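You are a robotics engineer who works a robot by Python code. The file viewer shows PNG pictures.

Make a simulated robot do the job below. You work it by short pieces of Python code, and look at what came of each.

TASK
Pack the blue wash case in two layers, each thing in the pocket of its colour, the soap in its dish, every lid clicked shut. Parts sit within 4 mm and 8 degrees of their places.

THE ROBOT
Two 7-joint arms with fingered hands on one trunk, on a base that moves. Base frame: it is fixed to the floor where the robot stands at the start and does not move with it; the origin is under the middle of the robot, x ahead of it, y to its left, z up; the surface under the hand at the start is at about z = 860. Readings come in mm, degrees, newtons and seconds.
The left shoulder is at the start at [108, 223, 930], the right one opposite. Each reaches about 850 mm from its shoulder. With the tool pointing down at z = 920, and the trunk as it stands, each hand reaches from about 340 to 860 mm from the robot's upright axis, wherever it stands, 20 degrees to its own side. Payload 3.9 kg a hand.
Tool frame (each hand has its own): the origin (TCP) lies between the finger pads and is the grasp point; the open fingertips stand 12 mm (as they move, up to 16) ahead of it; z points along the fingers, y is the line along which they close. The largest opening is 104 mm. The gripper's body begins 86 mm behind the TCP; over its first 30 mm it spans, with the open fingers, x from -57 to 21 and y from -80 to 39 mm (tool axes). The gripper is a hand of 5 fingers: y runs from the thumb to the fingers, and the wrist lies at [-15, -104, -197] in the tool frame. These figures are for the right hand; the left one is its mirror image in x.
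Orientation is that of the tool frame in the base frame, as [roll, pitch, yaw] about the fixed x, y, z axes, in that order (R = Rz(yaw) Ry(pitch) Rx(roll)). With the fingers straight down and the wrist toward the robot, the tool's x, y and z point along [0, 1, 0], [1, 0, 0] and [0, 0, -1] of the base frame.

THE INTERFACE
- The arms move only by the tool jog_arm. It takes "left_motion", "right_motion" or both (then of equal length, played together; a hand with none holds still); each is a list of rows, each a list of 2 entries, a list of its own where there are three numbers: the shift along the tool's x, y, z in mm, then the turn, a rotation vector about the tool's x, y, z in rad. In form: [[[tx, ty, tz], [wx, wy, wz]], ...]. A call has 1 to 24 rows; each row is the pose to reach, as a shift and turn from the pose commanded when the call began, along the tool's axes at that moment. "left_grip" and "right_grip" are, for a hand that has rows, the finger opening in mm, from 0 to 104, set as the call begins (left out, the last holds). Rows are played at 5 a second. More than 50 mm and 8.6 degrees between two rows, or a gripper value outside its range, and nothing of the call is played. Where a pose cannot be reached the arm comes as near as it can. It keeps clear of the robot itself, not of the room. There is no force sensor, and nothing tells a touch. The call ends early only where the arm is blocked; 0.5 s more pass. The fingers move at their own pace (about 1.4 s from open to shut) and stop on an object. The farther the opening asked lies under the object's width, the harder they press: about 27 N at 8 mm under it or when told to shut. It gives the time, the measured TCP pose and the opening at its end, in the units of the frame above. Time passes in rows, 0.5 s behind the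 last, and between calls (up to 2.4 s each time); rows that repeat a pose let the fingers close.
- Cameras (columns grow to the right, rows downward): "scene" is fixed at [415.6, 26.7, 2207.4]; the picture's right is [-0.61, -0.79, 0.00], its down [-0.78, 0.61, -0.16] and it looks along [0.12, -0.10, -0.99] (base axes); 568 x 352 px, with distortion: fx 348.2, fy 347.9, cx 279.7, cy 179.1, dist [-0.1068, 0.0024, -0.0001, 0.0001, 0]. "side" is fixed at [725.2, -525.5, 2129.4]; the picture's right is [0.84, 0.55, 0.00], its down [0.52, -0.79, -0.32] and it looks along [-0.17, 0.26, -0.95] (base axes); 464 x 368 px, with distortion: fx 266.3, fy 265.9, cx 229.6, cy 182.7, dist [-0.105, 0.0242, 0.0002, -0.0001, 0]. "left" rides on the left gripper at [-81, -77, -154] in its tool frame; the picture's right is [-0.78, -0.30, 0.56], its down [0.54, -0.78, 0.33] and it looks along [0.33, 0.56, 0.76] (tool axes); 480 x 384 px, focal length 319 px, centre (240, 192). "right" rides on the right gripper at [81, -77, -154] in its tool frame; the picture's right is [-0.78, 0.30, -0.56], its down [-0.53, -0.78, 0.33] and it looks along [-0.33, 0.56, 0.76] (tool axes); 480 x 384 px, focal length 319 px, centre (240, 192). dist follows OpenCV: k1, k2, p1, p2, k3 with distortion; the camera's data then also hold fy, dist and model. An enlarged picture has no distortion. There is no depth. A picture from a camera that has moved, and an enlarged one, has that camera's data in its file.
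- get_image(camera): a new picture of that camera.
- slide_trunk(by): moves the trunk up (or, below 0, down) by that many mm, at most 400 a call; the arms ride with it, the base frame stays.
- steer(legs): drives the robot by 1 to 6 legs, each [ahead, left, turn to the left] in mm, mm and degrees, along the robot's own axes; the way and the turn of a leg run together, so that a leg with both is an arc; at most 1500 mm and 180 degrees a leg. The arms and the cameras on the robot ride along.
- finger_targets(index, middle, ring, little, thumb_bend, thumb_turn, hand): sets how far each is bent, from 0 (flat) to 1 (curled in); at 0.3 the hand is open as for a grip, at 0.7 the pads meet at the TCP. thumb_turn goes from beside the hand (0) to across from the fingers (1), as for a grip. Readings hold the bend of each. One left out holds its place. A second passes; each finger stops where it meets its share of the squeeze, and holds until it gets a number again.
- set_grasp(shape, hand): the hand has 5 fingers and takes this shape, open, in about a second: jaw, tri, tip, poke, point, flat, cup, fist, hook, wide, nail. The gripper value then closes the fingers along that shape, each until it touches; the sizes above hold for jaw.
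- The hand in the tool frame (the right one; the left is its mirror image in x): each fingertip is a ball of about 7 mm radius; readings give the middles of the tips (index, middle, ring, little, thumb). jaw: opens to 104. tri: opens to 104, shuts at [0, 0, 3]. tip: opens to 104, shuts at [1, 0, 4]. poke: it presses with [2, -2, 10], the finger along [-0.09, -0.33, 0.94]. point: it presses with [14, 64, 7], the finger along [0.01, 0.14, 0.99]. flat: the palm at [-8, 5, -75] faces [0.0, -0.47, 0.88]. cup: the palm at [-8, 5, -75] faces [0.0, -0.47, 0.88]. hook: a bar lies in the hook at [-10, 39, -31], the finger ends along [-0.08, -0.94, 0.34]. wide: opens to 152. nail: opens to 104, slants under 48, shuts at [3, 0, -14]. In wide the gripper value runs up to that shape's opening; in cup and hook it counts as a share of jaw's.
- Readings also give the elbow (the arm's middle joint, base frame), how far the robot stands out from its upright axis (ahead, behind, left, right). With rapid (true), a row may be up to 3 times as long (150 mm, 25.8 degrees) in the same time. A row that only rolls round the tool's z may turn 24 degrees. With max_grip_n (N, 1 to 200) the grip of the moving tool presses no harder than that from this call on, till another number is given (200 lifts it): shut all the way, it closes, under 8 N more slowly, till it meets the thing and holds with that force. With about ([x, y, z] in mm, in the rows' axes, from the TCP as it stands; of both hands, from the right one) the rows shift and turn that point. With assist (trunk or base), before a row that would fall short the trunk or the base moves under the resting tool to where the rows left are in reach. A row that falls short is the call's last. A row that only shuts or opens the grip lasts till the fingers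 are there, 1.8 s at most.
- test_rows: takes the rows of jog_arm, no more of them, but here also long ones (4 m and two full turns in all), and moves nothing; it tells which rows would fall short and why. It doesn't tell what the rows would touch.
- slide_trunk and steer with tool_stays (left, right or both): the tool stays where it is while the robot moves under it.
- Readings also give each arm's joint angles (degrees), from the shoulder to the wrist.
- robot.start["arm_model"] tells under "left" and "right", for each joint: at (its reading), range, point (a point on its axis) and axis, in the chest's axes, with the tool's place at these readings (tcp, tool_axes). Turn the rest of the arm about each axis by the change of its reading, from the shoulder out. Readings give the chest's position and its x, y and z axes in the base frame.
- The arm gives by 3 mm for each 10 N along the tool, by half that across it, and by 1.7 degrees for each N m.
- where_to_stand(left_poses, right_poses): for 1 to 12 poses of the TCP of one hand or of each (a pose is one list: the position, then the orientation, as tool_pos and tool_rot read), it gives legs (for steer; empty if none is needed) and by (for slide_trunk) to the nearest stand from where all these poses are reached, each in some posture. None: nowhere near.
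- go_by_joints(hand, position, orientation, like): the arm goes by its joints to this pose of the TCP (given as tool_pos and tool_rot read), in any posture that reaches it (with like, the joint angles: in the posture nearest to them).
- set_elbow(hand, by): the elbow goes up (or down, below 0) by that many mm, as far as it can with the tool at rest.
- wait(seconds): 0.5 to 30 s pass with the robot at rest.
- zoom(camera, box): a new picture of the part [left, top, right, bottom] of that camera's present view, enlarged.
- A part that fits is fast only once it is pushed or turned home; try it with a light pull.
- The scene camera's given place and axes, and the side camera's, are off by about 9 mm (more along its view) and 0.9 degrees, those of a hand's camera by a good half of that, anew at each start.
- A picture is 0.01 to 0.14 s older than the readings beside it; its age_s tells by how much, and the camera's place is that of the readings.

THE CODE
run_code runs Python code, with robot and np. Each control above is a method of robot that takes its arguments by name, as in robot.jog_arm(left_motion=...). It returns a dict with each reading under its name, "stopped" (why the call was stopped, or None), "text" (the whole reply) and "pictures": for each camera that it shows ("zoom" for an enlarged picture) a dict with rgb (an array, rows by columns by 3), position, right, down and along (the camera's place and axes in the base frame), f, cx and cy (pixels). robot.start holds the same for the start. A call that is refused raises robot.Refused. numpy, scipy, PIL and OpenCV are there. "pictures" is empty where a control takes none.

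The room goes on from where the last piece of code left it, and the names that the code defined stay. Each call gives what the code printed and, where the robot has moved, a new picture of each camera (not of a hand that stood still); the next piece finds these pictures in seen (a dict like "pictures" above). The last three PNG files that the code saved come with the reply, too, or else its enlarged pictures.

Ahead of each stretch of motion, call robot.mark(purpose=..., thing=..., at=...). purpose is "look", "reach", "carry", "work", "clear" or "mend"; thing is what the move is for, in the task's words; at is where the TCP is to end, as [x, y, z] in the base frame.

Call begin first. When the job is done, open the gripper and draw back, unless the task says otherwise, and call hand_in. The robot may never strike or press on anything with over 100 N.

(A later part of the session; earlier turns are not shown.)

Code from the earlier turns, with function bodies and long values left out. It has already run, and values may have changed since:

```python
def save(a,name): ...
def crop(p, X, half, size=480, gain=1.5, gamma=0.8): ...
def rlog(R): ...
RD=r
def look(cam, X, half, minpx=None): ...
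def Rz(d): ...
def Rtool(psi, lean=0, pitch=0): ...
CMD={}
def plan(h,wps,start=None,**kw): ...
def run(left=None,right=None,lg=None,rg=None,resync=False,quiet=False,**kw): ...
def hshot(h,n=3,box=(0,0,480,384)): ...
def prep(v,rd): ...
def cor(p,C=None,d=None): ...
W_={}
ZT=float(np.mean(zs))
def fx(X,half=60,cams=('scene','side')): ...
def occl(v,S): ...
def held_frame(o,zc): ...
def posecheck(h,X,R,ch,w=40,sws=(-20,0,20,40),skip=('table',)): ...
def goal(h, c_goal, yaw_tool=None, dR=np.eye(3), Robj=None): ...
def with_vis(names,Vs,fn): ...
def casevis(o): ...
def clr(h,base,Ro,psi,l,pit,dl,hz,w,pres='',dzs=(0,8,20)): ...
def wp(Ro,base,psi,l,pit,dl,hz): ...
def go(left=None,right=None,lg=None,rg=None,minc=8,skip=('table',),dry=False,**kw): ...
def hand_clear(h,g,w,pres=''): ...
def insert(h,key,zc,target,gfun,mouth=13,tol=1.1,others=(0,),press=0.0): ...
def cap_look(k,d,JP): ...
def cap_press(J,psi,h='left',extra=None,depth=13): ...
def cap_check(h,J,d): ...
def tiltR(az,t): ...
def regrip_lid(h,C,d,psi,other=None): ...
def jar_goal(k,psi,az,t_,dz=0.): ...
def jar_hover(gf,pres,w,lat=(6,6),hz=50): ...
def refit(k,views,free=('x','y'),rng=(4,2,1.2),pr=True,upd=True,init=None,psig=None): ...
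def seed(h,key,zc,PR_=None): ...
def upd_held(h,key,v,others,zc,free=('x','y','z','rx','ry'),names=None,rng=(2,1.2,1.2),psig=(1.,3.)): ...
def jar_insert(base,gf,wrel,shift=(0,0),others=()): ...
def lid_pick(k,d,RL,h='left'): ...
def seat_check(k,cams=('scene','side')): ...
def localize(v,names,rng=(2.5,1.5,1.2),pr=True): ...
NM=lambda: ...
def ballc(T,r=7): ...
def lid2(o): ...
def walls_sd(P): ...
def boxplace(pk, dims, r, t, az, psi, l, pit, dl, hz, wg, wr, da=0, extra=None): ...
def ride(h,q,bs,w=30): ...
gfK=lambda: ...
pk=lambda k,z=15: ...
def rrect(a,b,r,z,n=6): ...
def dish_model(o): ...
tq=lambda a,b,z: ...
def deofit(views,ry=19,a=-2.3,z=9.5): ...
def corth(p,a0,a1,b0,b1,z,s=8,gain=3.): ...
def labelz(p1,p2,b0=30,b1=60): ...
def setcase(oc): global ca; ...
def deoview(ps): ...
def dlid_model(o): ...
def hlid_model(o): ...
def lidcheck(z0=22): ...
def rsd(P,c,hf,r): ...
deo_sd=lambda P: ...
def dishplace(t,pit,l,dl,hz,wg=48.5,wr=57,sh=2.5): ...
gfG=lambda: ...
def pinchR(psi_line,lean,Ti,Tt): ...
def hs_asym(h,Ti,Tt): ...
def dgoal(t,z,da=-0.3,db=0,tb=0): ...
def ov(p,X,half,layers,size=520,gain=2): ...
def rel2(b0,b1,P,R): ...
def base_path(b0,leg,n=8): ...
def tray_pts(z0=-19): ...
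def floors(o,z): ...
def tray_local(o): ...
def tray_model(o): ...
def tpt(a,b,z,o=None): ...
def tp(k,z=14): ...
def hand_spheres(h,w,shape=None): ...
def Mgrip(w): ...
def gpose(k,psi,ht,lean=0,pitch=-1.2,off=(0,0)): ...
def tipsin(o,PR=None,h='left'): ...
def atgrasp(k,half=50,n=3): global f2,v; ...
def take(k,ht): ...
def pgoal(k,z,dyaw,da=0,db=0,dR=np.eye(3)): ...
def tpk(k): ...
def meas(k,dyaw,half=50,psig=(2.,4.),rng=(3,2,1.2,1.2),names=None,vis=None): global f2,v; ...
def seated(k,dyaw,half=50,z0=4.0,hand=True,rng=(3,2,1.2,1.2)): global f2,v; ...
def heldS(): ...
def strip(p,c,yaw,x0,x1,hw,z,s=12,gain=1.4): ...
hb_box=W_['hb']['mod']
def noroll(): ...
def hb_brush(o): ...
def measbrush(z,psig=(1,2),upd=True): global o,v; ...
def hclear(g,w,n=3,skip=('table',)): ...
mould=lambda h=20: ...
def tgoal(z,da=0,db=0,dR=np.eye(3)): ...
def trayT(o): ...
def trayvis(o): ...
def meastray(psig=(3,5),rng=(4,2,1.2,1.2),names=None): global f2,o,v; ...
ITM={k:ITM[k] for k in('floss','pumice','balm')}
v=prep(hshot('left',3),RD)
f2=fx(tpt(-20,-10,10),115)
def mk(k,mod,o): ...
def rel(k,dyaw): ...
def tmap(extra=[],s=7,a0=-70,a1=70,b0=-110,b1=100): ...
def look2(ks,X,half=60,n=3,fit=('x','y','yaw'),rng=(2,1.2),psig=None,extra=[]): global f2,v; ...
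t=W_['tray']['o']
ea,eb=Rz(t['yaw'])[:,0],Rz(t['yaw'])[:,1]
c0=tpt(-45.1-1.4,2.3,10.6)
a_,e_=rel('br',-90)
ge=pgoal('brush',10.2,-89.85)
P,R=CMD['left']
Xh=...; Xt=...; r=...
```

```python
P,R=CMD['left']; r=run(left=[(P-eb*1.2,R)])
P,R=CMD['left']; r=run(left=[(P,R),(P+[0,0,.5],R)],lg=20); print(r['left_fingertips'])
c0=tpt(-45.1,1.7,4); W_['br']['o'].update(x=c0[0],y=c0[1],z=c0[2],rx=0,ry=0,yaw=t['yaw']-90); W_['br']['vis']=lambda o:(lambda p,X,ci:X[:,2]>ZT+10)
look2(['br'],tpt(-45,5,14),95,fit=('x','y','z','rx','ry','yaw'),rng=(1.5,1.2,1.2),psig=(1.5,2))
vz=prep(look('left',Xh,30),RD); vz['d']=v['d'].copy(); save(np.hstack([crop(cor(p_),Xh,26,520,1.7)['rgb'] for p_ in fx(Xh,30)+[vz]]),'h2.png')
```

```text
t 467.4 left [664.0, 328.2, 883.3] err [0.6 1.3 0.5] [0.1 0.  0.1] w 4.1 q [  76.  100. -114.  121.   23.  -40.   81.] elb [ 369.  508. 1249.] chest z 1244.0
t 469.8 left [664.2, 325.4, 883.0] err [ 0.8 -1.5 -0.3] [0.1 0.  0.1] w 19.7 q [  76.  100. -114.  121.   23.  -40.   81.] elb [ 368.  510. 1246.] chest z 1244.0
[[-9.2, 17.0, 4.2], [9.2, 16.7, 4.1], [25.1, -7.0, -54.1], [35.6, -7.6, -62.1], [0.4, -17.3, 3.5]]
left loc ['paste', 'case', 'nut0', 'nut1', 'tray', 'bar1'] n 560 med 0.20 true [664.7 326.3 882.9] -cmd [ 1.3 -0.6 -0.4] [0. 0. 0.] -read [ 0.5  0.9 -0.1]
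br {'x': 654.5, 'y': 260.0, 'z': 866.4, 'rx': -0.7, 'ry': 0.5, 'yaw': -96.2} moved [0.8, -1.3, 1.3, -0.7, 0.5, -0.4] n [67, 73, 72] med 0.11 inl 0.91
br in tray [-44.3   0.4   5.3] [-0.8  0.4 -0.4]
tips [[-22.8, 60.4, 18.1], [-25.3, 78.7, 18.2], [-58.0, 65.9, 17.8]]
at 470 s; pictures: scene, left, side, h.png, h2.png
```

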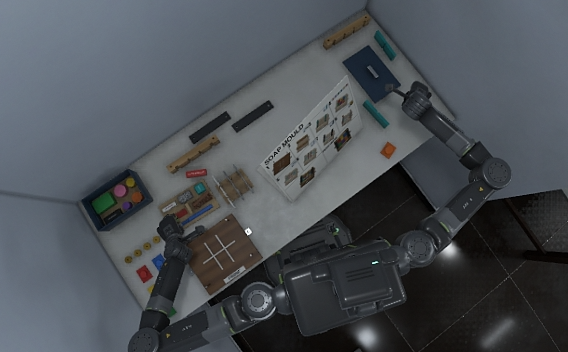

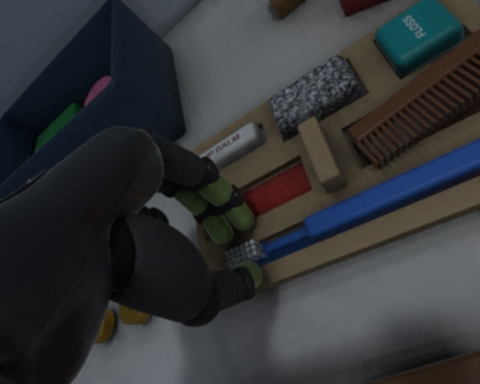

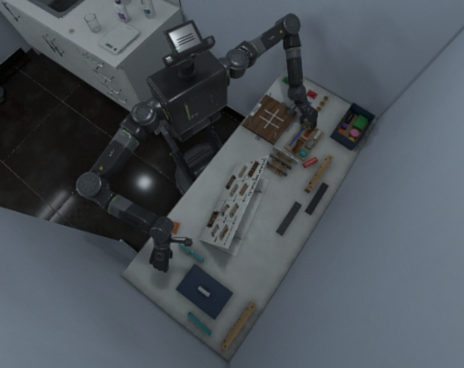

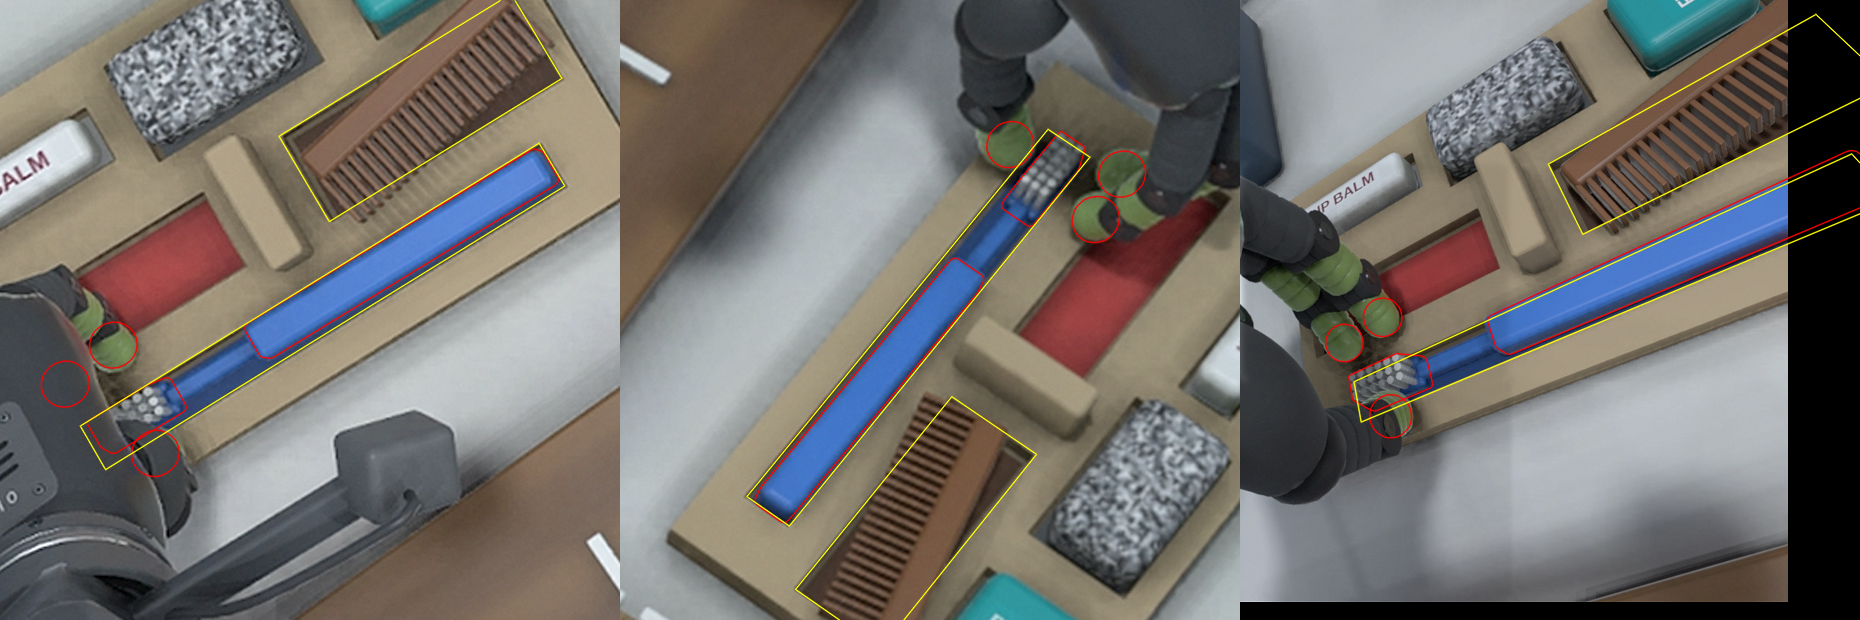

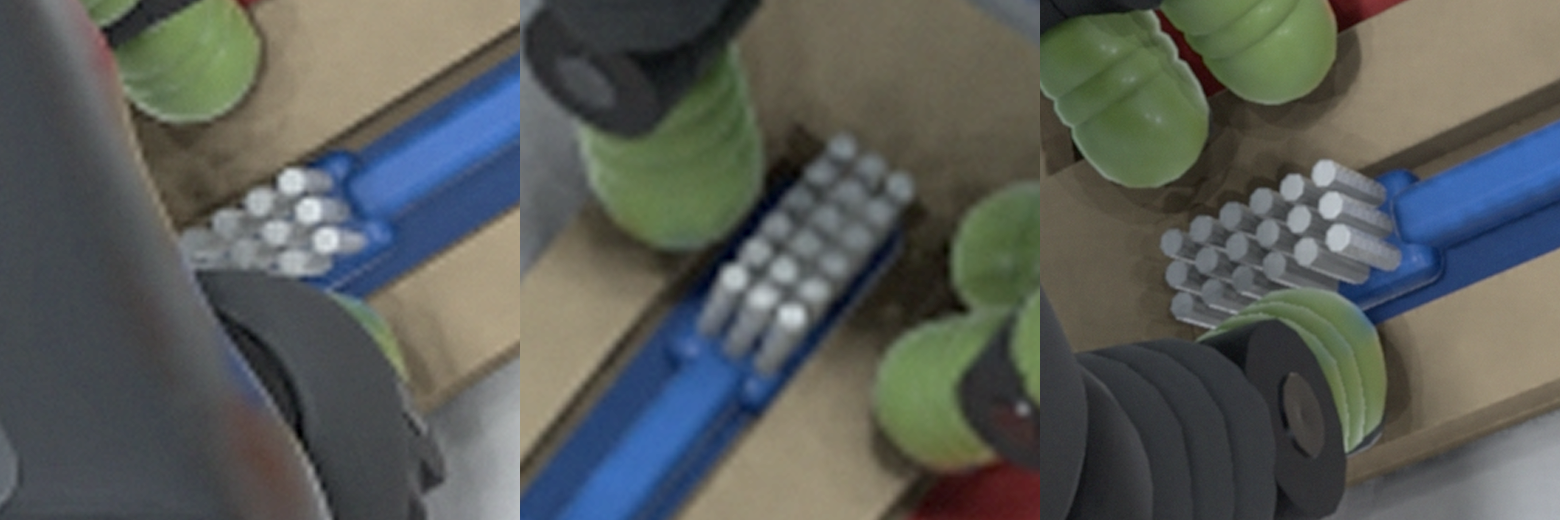

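```python
refit('cb',fx(tpt(-8,-57,14),70),free=('x','y','yaw'),rng=(1.5,1.2)); rel('cb',90)
oc=W_['cb']['o']; u=Rz(oc['yaw'])[:,0]; nrm=Rz(oc['yaw']-90)[:,0]; Xc_=np.array([oc['x'],oc['y'],ZT])+u*11+nrm*.8
Rg=Rtool(oc['yaw']-90,0,-1.4); g=(Xc_+[0,0,18.3]-Rg@np.array([0,-.3,3.5]),Rg); P,R=CMD['left']
p=plan('left',[(P+[0,0,38],R,18),(g[0]+[0,0,36],Rg,16),(g[0]+[0,0,13],Rg)],v0=8,v1=6,acc=9,vmax=34)
robot.mark(purpose='mend',thing='comb',at=g[0].round(1).tolist())
r=go(left=p,lg=32,max_grip_n=7,skip=('table','tray'))
look2(['cb'],tpt(-8,-50,16),60); print(tipsin(W_['cb']['o']))
```

```text
cb {'x': 684.4, 'y': 198.3, 'yaw': 95.9} moved [-0.1, -0.3, -0.0] n [104, 99] med 0.24 inl 0.69
cb in tray [ -8.3 -57.7  10.2] [ 1.2  0.5 11.7]
left rows 9 ikerr 0.2 jm 15 q [  77.   80. -109.  126.   25.  -64.   96.] elb [ 470.  466. 1220.] | hand-trayh 20@5, hand-pin3 39@0, hand-mould 45@0, arm-wallL 56@1, hand-nuts 66@0
t 472.0 left [686.0, 207.6, 894.1] err [ 1.7 -1.7 -1.8] [0.1 0.  0.3] w 32.1 q [  82.   79. -115.  126.   25.  -64.   98.] elb [ 472.  464. 1228.] chest z 1247.3
left loc ['paste', 'case', 'tray', 'bar1'] n 692 med 0.09 true [685.3 208.7 895. ] -cmd [ 1.  -0.6 -0.8] [ 0.2 -0.1  0.4] -read [-0.7  1.1  0.9]
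cb {'x': 684.7, 'y': 198.3, 'yaw': 95.5} moved [0.3, -0.0, -0.4] n [53, 95, 75] med 0.23 inl 0.81
cb in tray [ -8.  -57.7  10.2] [ 1.2  0.5 11.3]
tips [[16.1, -51.2, 31.5], [13.2, -33.0, 30.9], [-32.0, -52.2, 31.0]]
[[1.8, -24.9, 21.3], [20.2, -25.5, 20.7], [10.2, 22.6, 20.8]]
at 472 s; pictures: scene, left, side, h.png
```

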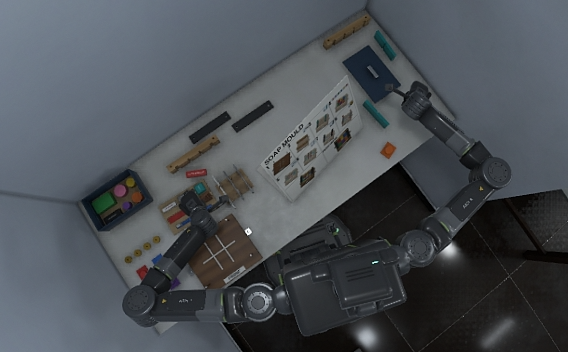

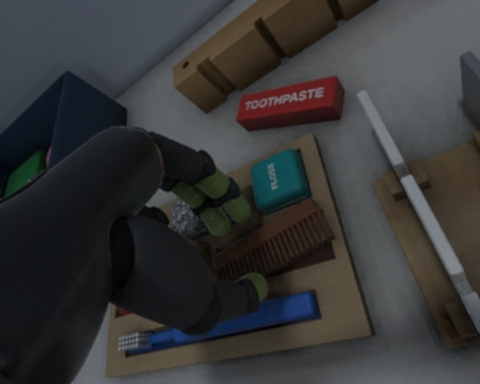

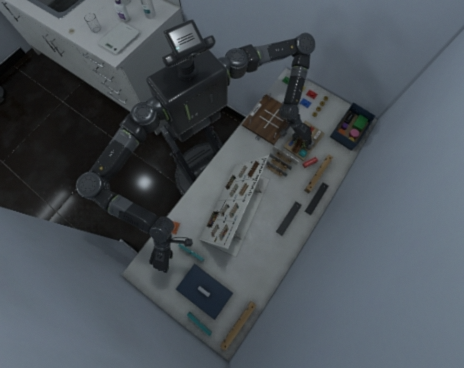

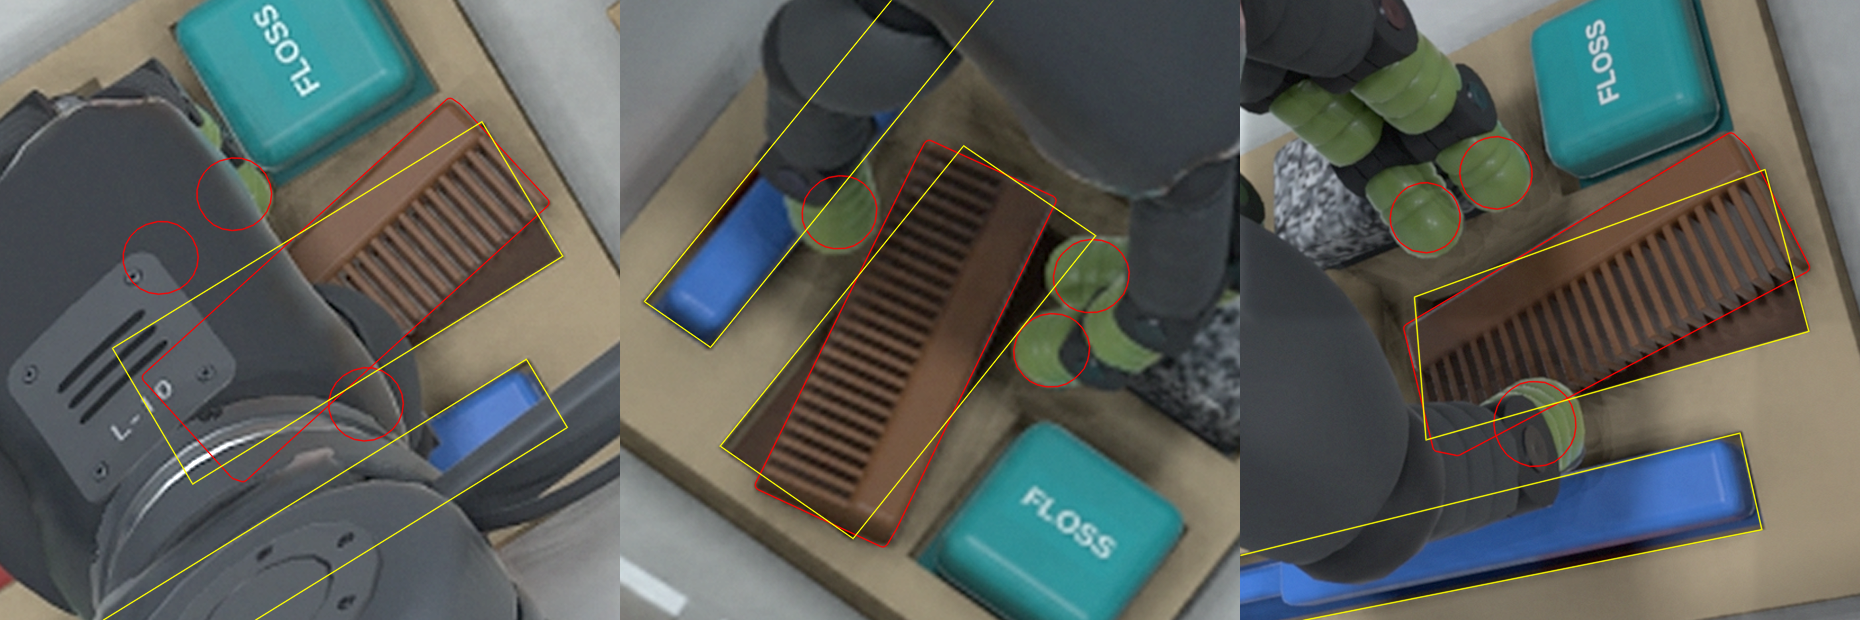

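```python
P,R=CMD['left']; g=(P+[0,0,-12.8]+u*.5-nrm*.2,Rg)
r=run(left=plan('left',[g],v0=5,v1=3,acc=3)); r=run(left=[g,g],lg=10,max_grip_n=7); print(r['left_fingertips'])
look2(['cb'],tpt(-8,-50,16),60,fit=('x','y','z','rx','ry','yaw'),rng=(3,2,1.2),psig=(2,3)); print(tipsin(W_['cb']['o']))
```

```text
t 473.2 left [683.9, 208.6, 882.2] err [-1.2 -0.6 -0. ] [-0.1 -0.1 -0.2] w 31.1 q [  80.   78. -116.  125.   23.  -62.   99.] elb [ 478.  462. 1224.] chest z 1247.3
t 474.5 left [683.9, 209.1, 881.8] err [-1.2 -0.1 -0.4] [-0.1 -0.  -0.2] w 23.1 q [  80.   79. -116.  124.   23.  -62.   99.] elb [ 478.  462. 1224.] chest z 1247.3
[[-9.6, 17.6, 5.0], [8.4, 19.0, 4.4], [24.9, -7.4, -61.7], [36.3, -8.5, -67.0], [0.4, -20.8, 2.8]]
left loc ['paste', 'case', 'tray', 'bar1'] n 654 med 0.09 true [683.5 209.5 883.6] -cmd [-1.6  0.3  1.4] [-0.2  0.1 -0.3] -read [-0.4  0.4  1.8]
cb {'x': 684.6, 'y': 198.5, 'z': 870.5, 'rx': 0.1, 'ry': -0.1, 'yaw': 94.8} moved [-0.1, 0.2, -0.7, -1.1, -0.6, -0.7] n [50, 77, 68] med 0.20 inl 0.77
cb in tray [ -8.  -57.6   9.5] [ 0.1 -0.1 10.7]
tips [[9.0, -52.8, 18.0], [6.7, -34.8, 18.5], [-30.7, -50.6, 19.3]]
[[1.6, -17.6, 8.5], [19.7, -18.7, 9.1], [11.1, 21.0, 9.8]]
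at 474 s; pictures: scene, left, side, h.png
```

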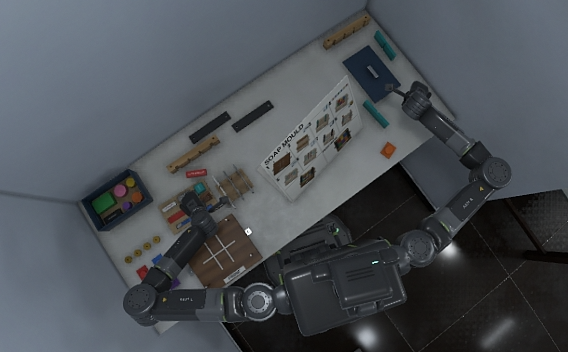

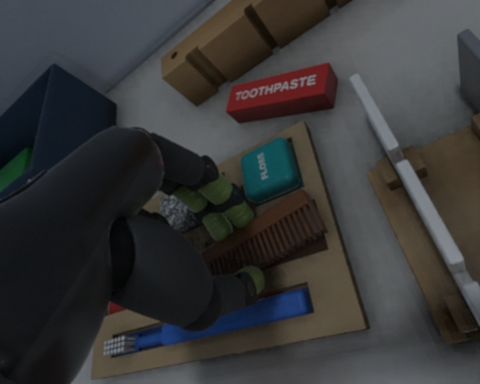

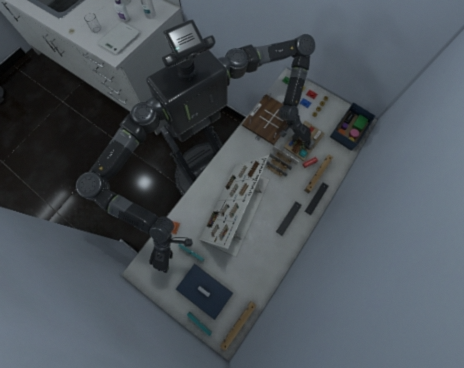

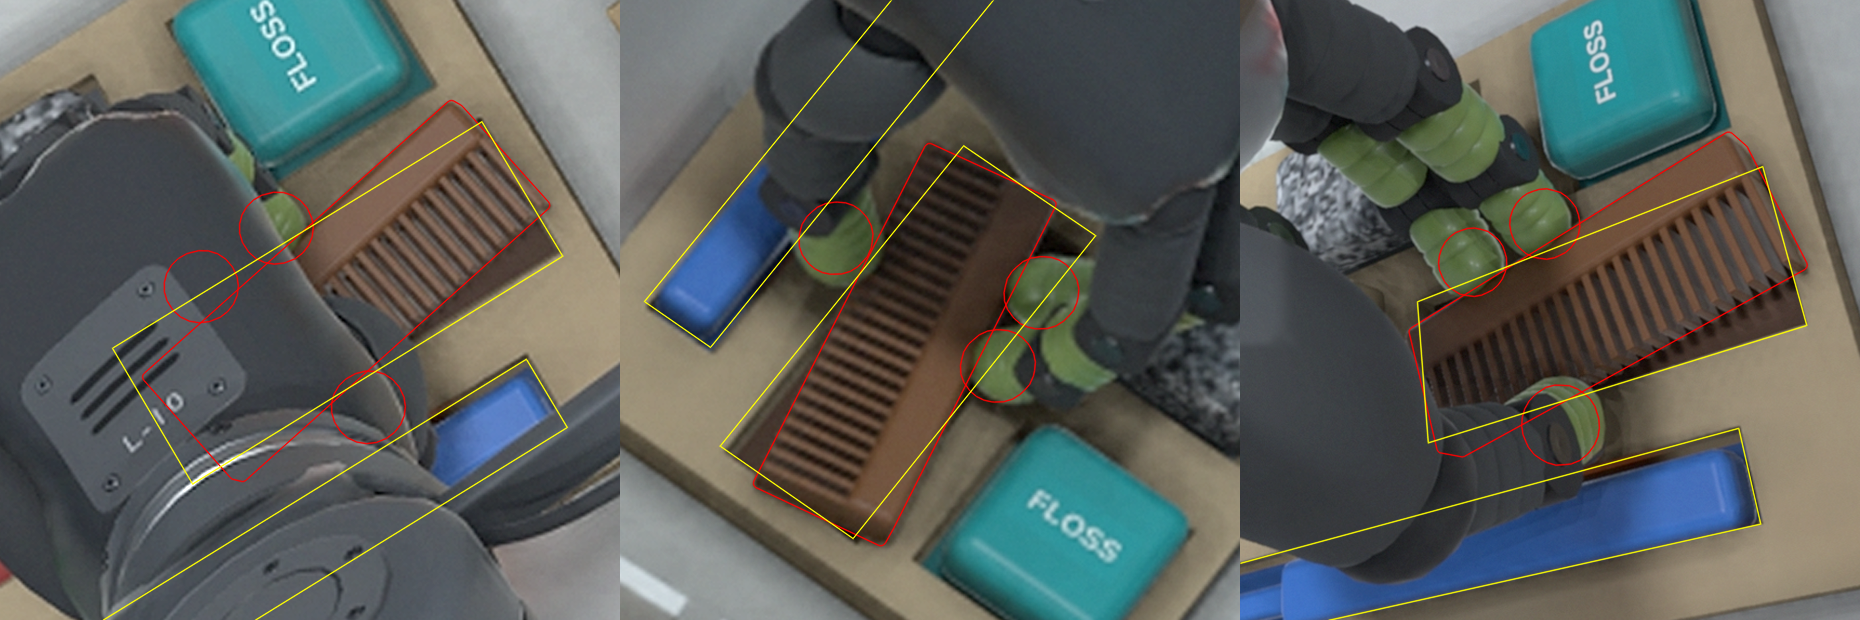

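```python
W_['hb']['mod']=hb_box; W_['hb']['o'].update(W_['cb']['o']); noroll()
ge=pgoal('comb',9.4,90,da=.4); P,R=CMD['left']; print((ge[0]-P).round(1),np.degrees(rlog(ge[1]@R.T)).round(1))
p=plan('left',[(P+[0,0,2.5],R,0),(ge[0]+[0,0,2.5],ge[1])],v0=3,v1=8,acc=8,vmax=18); p=[(P+[0,0,2],R)]+p[1:]+[ge]
r=run(left=p); print(r['left_fingertips'])
c0=tpt(-7.8,-54.3,9.6); W_['cb']['o'].update(x=c0[0],y=c0[1],z=c0[2],rx=0,ry=0,yaw=t['yaw']+90)
look2(['cb'],tpt(-8,-54,16),55,fit=('x','y','z','rx','ry','yaw'),rng=(1.5,1.2),psig=(1,2))
Xe=tpt(t['comba']-3,t['combb']-28,11); ve=prep(look('left',Xe,30),RD); ve['d']=v['d'].copy(); save(np.hstack([crop(cor(p_),Xe,28,560,2.0)['rgb'] for p_ in fx(Xe,30)+[ve]]),'h2.png')
```

```text
[ 2.6  3.3 -0.1] [ -0.1   0.  -10.7]
t 476.3 left [687.5, 212.9, 882.9] err [ 1.4  0.2 -0.6] [ 0.2 -0.5  0.1] w 23.0 q [  80.   82. -116.  123.   22.  -51.   88.] elb [ 462.  471. 1228.] chest z 1246.5
[[-9.6, 17.6, 5.0], [7.8, 17.2, 3.6], [24.4, -5.7, -65.4], [37.0, -6.1, -70.6], [0.4, -20.8, 2.8]]
left loc ['paste', 'case', 'tray', 'bar1'] n 623 med 0.10 true [686.1 212.  883.8] -cmd [ 0.  -0.7  0.3] [ 0.1 -0.7  0.1] -read [-1.4 -0.9  0.9]
cb {'x': 685.1, 'y': 201.7, 'z': 870.7, 'rx': 0.3, 'ry': -2.6, 'yaw': 84.8} moved [-0.1, -0.1, 0.0, 0.3, -2.6, 0.6] n [44, 72, 72] med 0.30 inl 0.69
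cb in tray [ -7.6 -54.3   9.7] [ 0.5 -2.5  0.6]
tips [[10.0, -53.4, 18.4], [9.3, -36.0, 19.7], [-28.6, -44.0, 19.3]]
at 476 s; pictures: scene, left, side, h.png, h2.png
```

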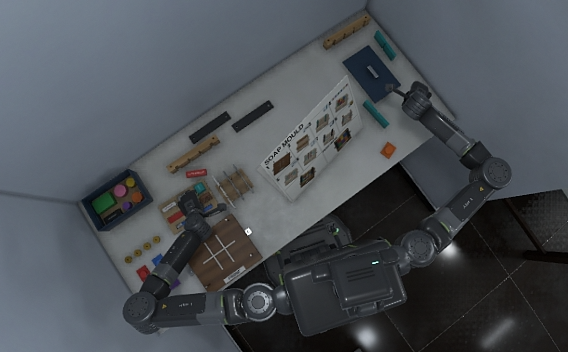

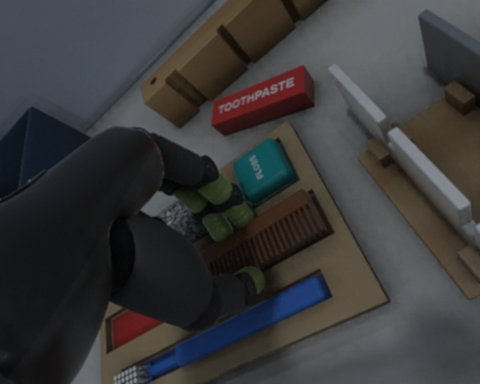

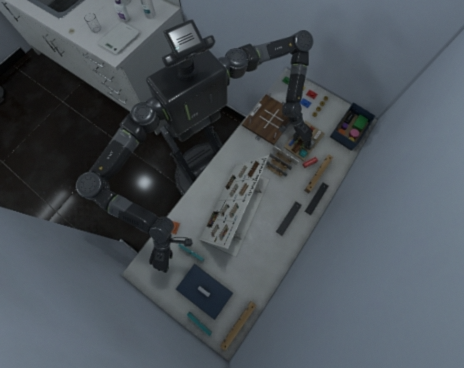

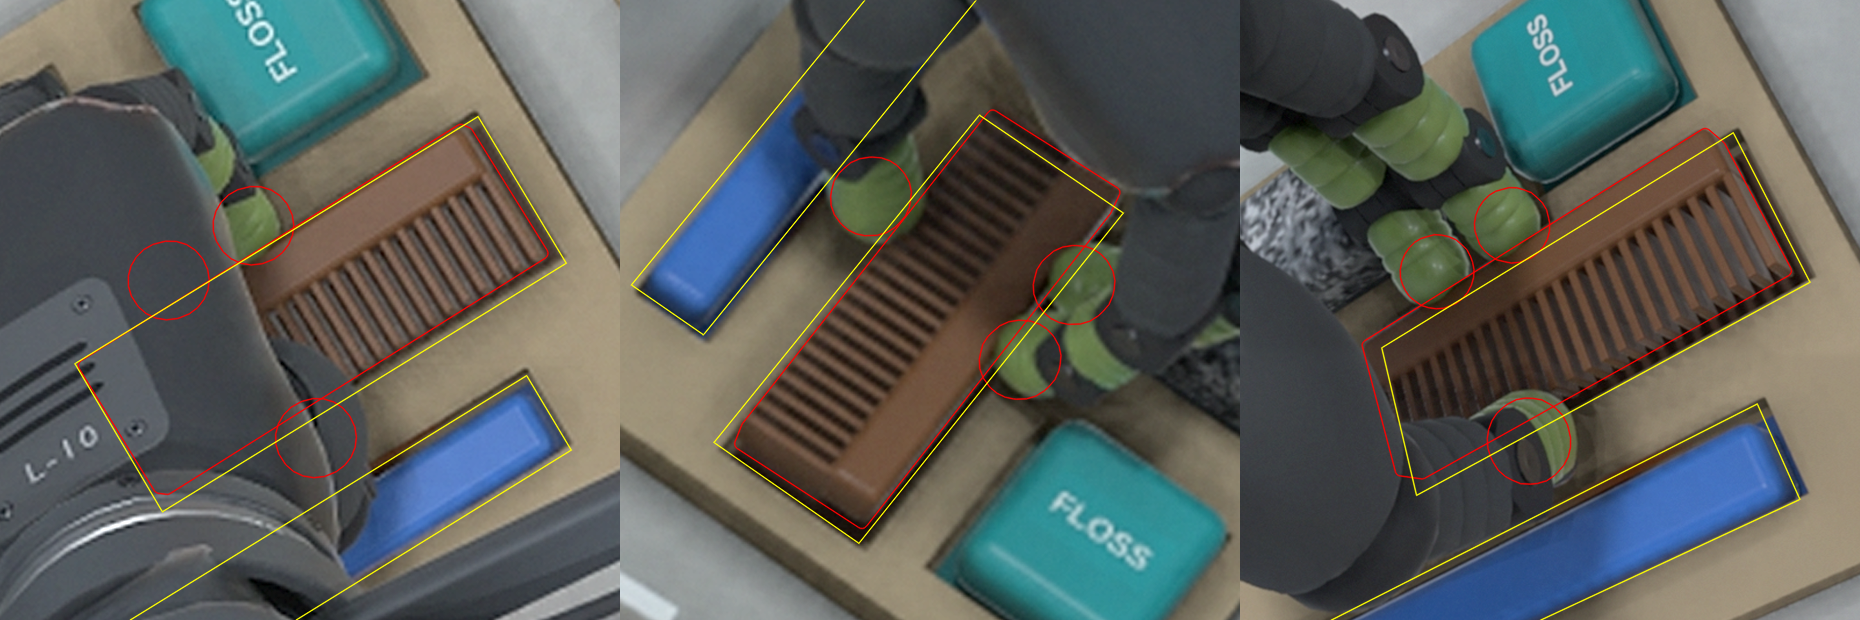

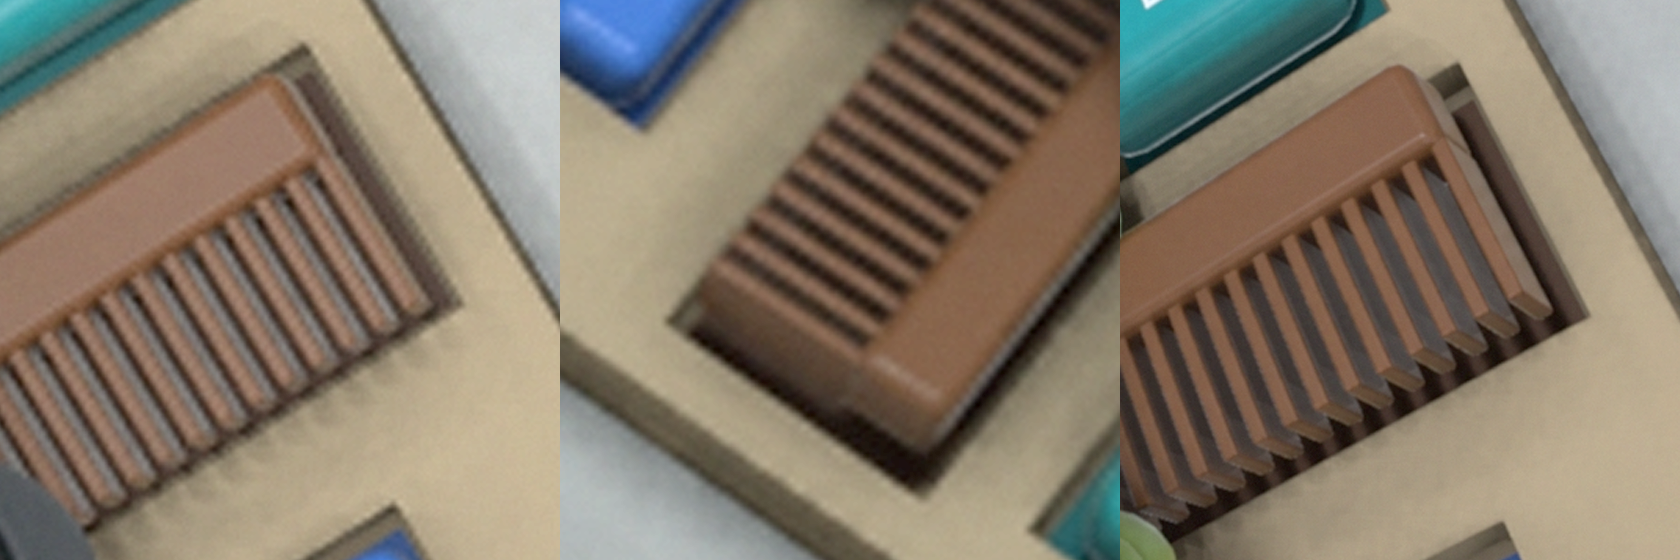

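```python
P,R=CMD['left']; g=(P+[0,0,-1.2],R); r=run(left=[g])
r=run(left=[g,g],lg=32); print(r['left_fingertips'])
v=prep(hshot('left',3),RD); ve=prep(look('left',Xe,30),RD); save(np.hstack([crop(cor(p_),Xe,28,560,2.0)['rgb'] for p_ in fx(Xe,30)+[ve]]),'h2.png'); save(v['rgb']*1.5,'h.png')
```

```text
t 476.7 left [687.6, 212.9, 882.7] err [1.5 0.9 0.1] [0.2 0.1 0.1] w 23.0 q [  80.   82. -116.  123.   22.  -51.   88.] elb [ 459.  473. 1228.] chest z 1246.5
t 478.4 left [687.5, 213.0, 881.9] err [ 1.4  1.  -0.7] [0.2 0.2 0.2] w 33.1 q [  80.   82. -116.  123.   22.  -51.   88.] elb [ 460.  470. 1227.] chest z 1246.5
[[-8.6, 22.0, 3.6], [7.4, 21.3, 3.3], [24.4, -5.7, -65.4], [37.0, -6.1, -70.6], [0.4, -23.3, 1.5]]
at 478 s; pictures: scene, left, side, h2.png, h.png
```

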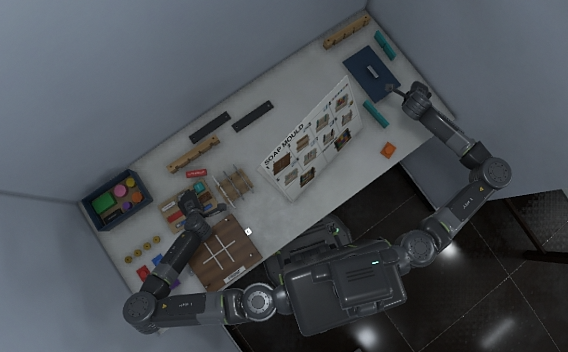

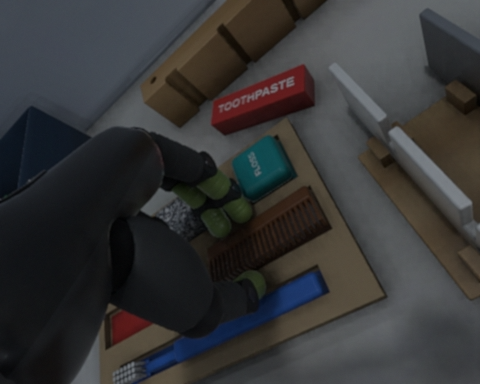

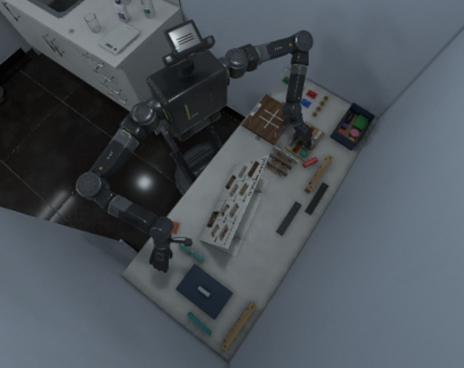

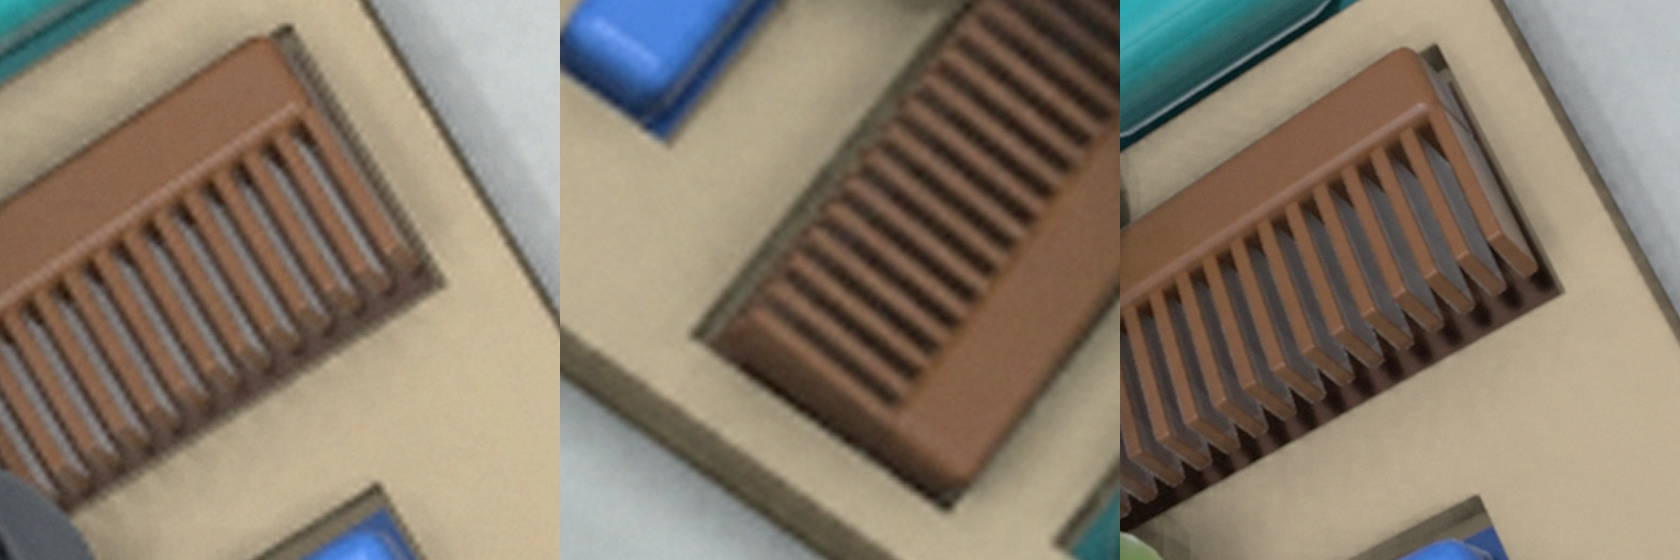

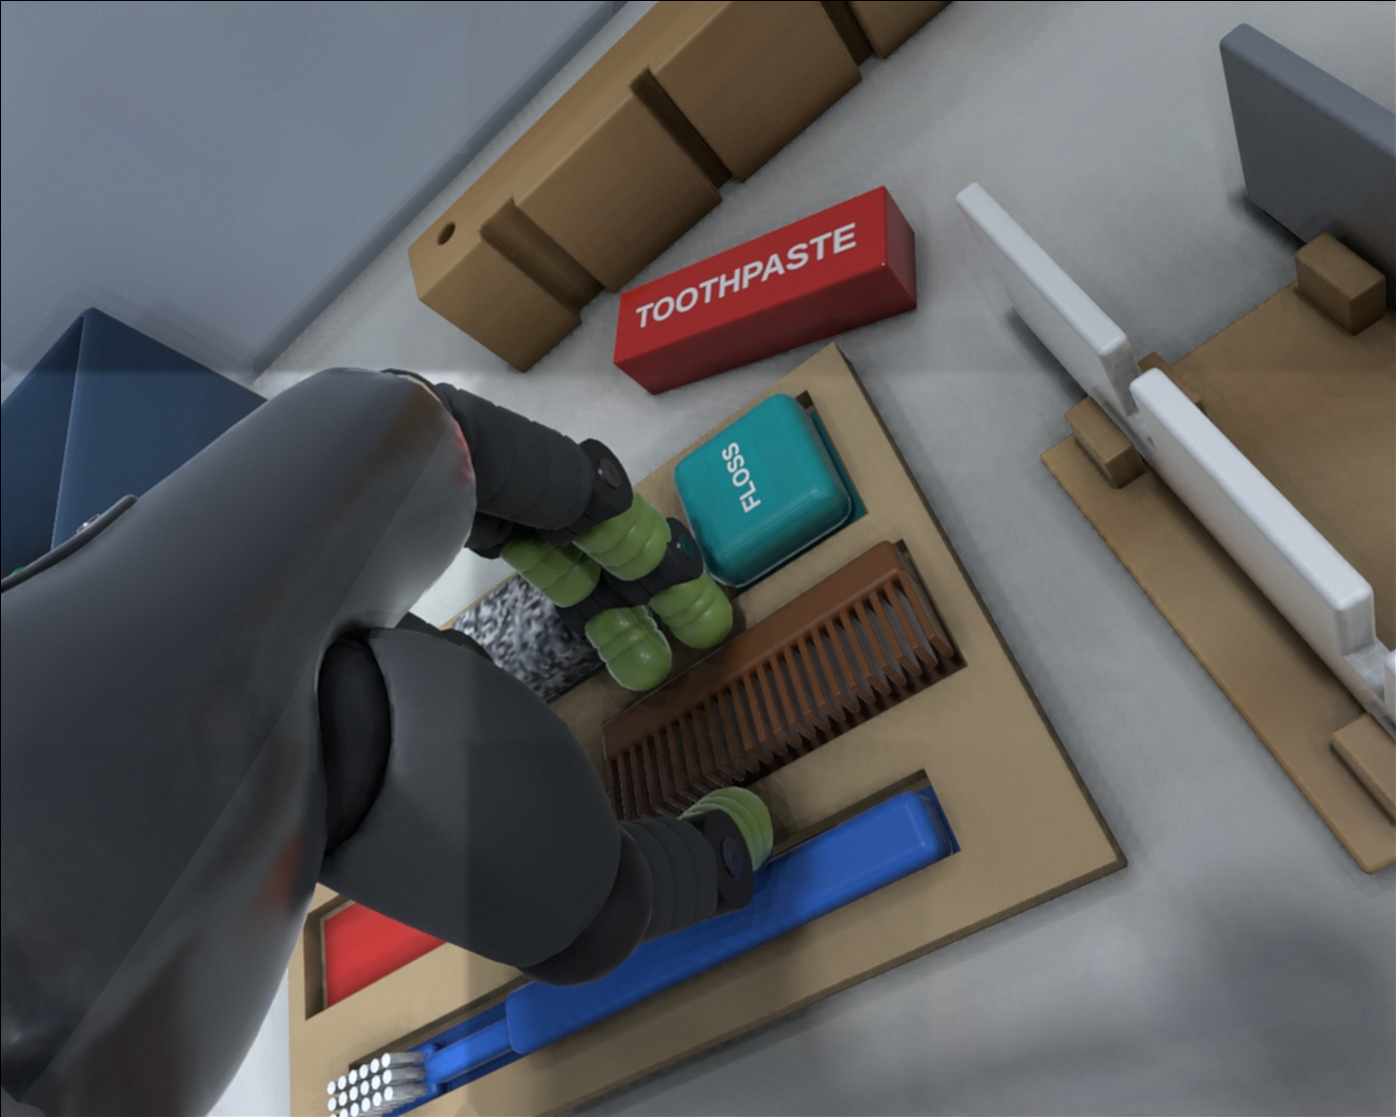

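```python
ITM.update(comb=(29,81,14),brush=(14,161,11))
f2=fx(tpt(0,0,10),125); localize(v,['paste','case','bar1']); t=refit('tray',f2+[v],free=('x','y','yaw'),rng=(4,2,1.2)); ea,eb=Rz(t['yaw'])[:,0],Rz(t['yaw'])[:,1]
c0=tpt(-6.2,-54.3,7); rv=eb*-12; W_['cb']['o'].update(x=c0[0],y=c0[1],z=c0[2],rx=rv[0],ry=rv[1],yaw=t['yaw']+90)
look2(['cb'],tpt(-8,-54,16),55,fit=('x','y','z','rx','ry','yaw'),rng=(1.5,1.2),psig=(1,3))
```

```text
left loc ['paste', 'case', 'bar1'] n 320 med 0.10 true [687.5 213.4 883.2] -cmd [1.4 1.4 0.5] [0.1 0.2 0. ] -read [0.  0.4 1.3]
tray {'x': 702.2, 'y': 254.5, 'yaw': -5.7} moved [3.8, -0.5, 0.1] n [357, 397, 313] med 0.21 inl 0.78
left loc ['paste', 'case', 'tray', 'bar1'] n 579 med 0.11 true [687.7 213.  882.6] -cmd [ 1.6  1.  -0.1] [0.1 0.1 0.2] -read [0.2 0.  0.7]
cb {'x': 689.9, 'y': 199.7, 'z': 868.2, 'rx': -2.1, 'ry': -5.5, 'yaw': 83.9} moved [-0.8, -1.5, 0.1, -0.9, 6.4, -0.4] n [44, 64, 79] med 0.32 inl 0.69
cb in tray [ -6.  -56.1   7.2] [-1.5 -5.7 -0.4]
tips [[11.9, -51.0, 18.6], [10.9, -35.0, 18.9], [-33.6, -42.7, 19.2]]
at 478 s; pictures: h.png
```

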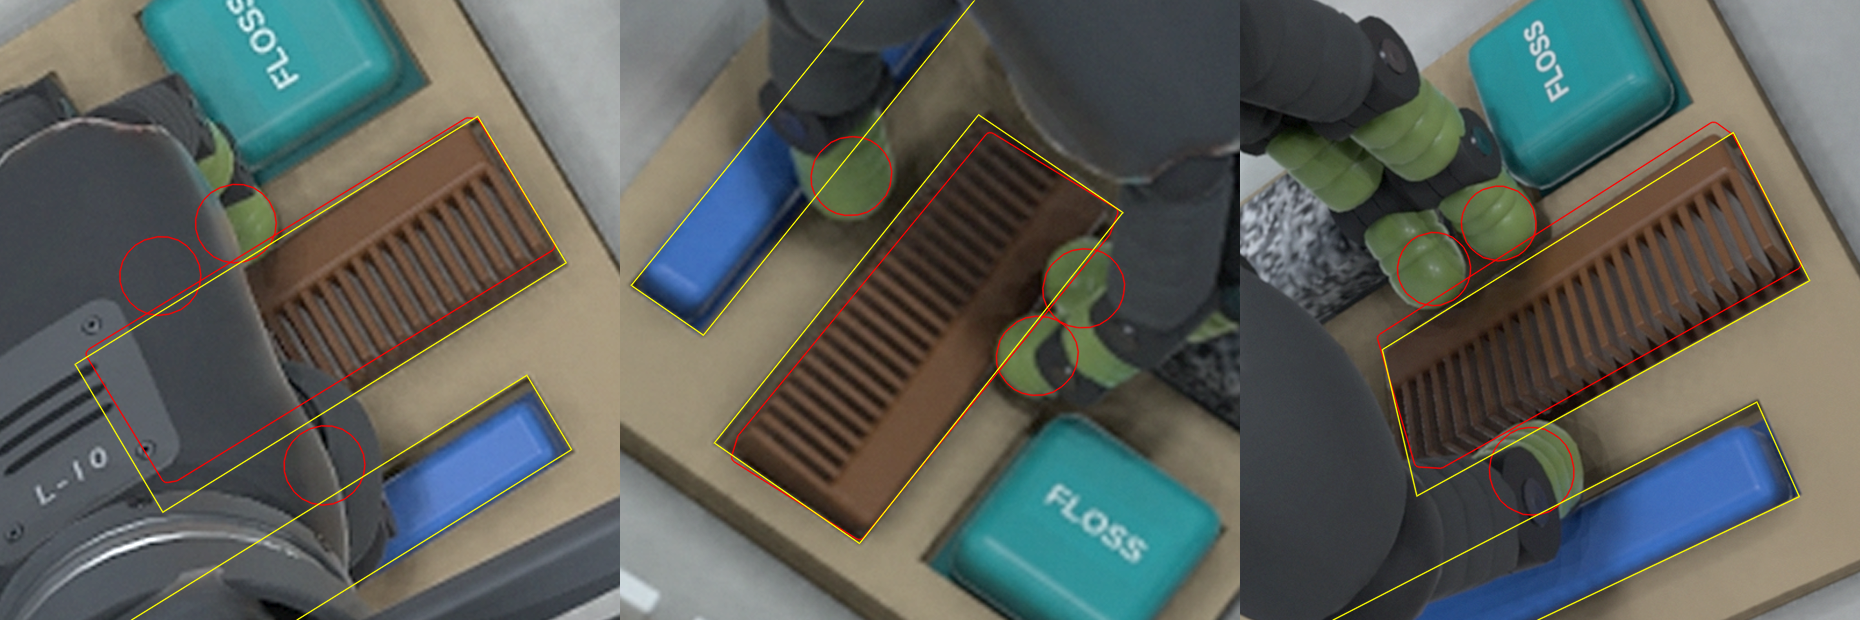

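```python
P,R=CMD['left']; robot.mark(purpose='mend',thing='comb',at=(P-ea*1.5).round(1).tolist())
r=run(left=[(P-ea*.6+[0,0,.9],R),(P-ea*1.4+[0,0,.9],R)],lg=27.5); print(r['left_fingertips'])
Xe=tpt(t['comba']-3,t['combb']-28,11)
v=prep(hshot('left',3),RD); ve=prep(look('left',Xe,30),RD); save(np.hstack([crop(cor(p_),Xe,28,560,2.0)['rgb'] for p_ in fx(Xe,30)+[ve]]),'h2.png'); save(v['rgb']*1.5,'h.png')
```

```text
t 479.5 left [684.7, 212.0, 883.0] err [-1.6 -1.2 -0.5] [ 0.   0.3 -0.2] w 26.8 q [  80.   82. -116.  123.   22.  -51.   88.] elb [ 458.  473. 1224.] chest z 1246.9
[[-9.8, 19.0, 3.1], [8.5, 18.9, 3.3], [25.2, -7.5, -56.9], [36.3, -7.6, -62.2], [0.3, -19.2, 1.8]]
at 480 s; pictures: scene, left, side, h2.png, h.png
```

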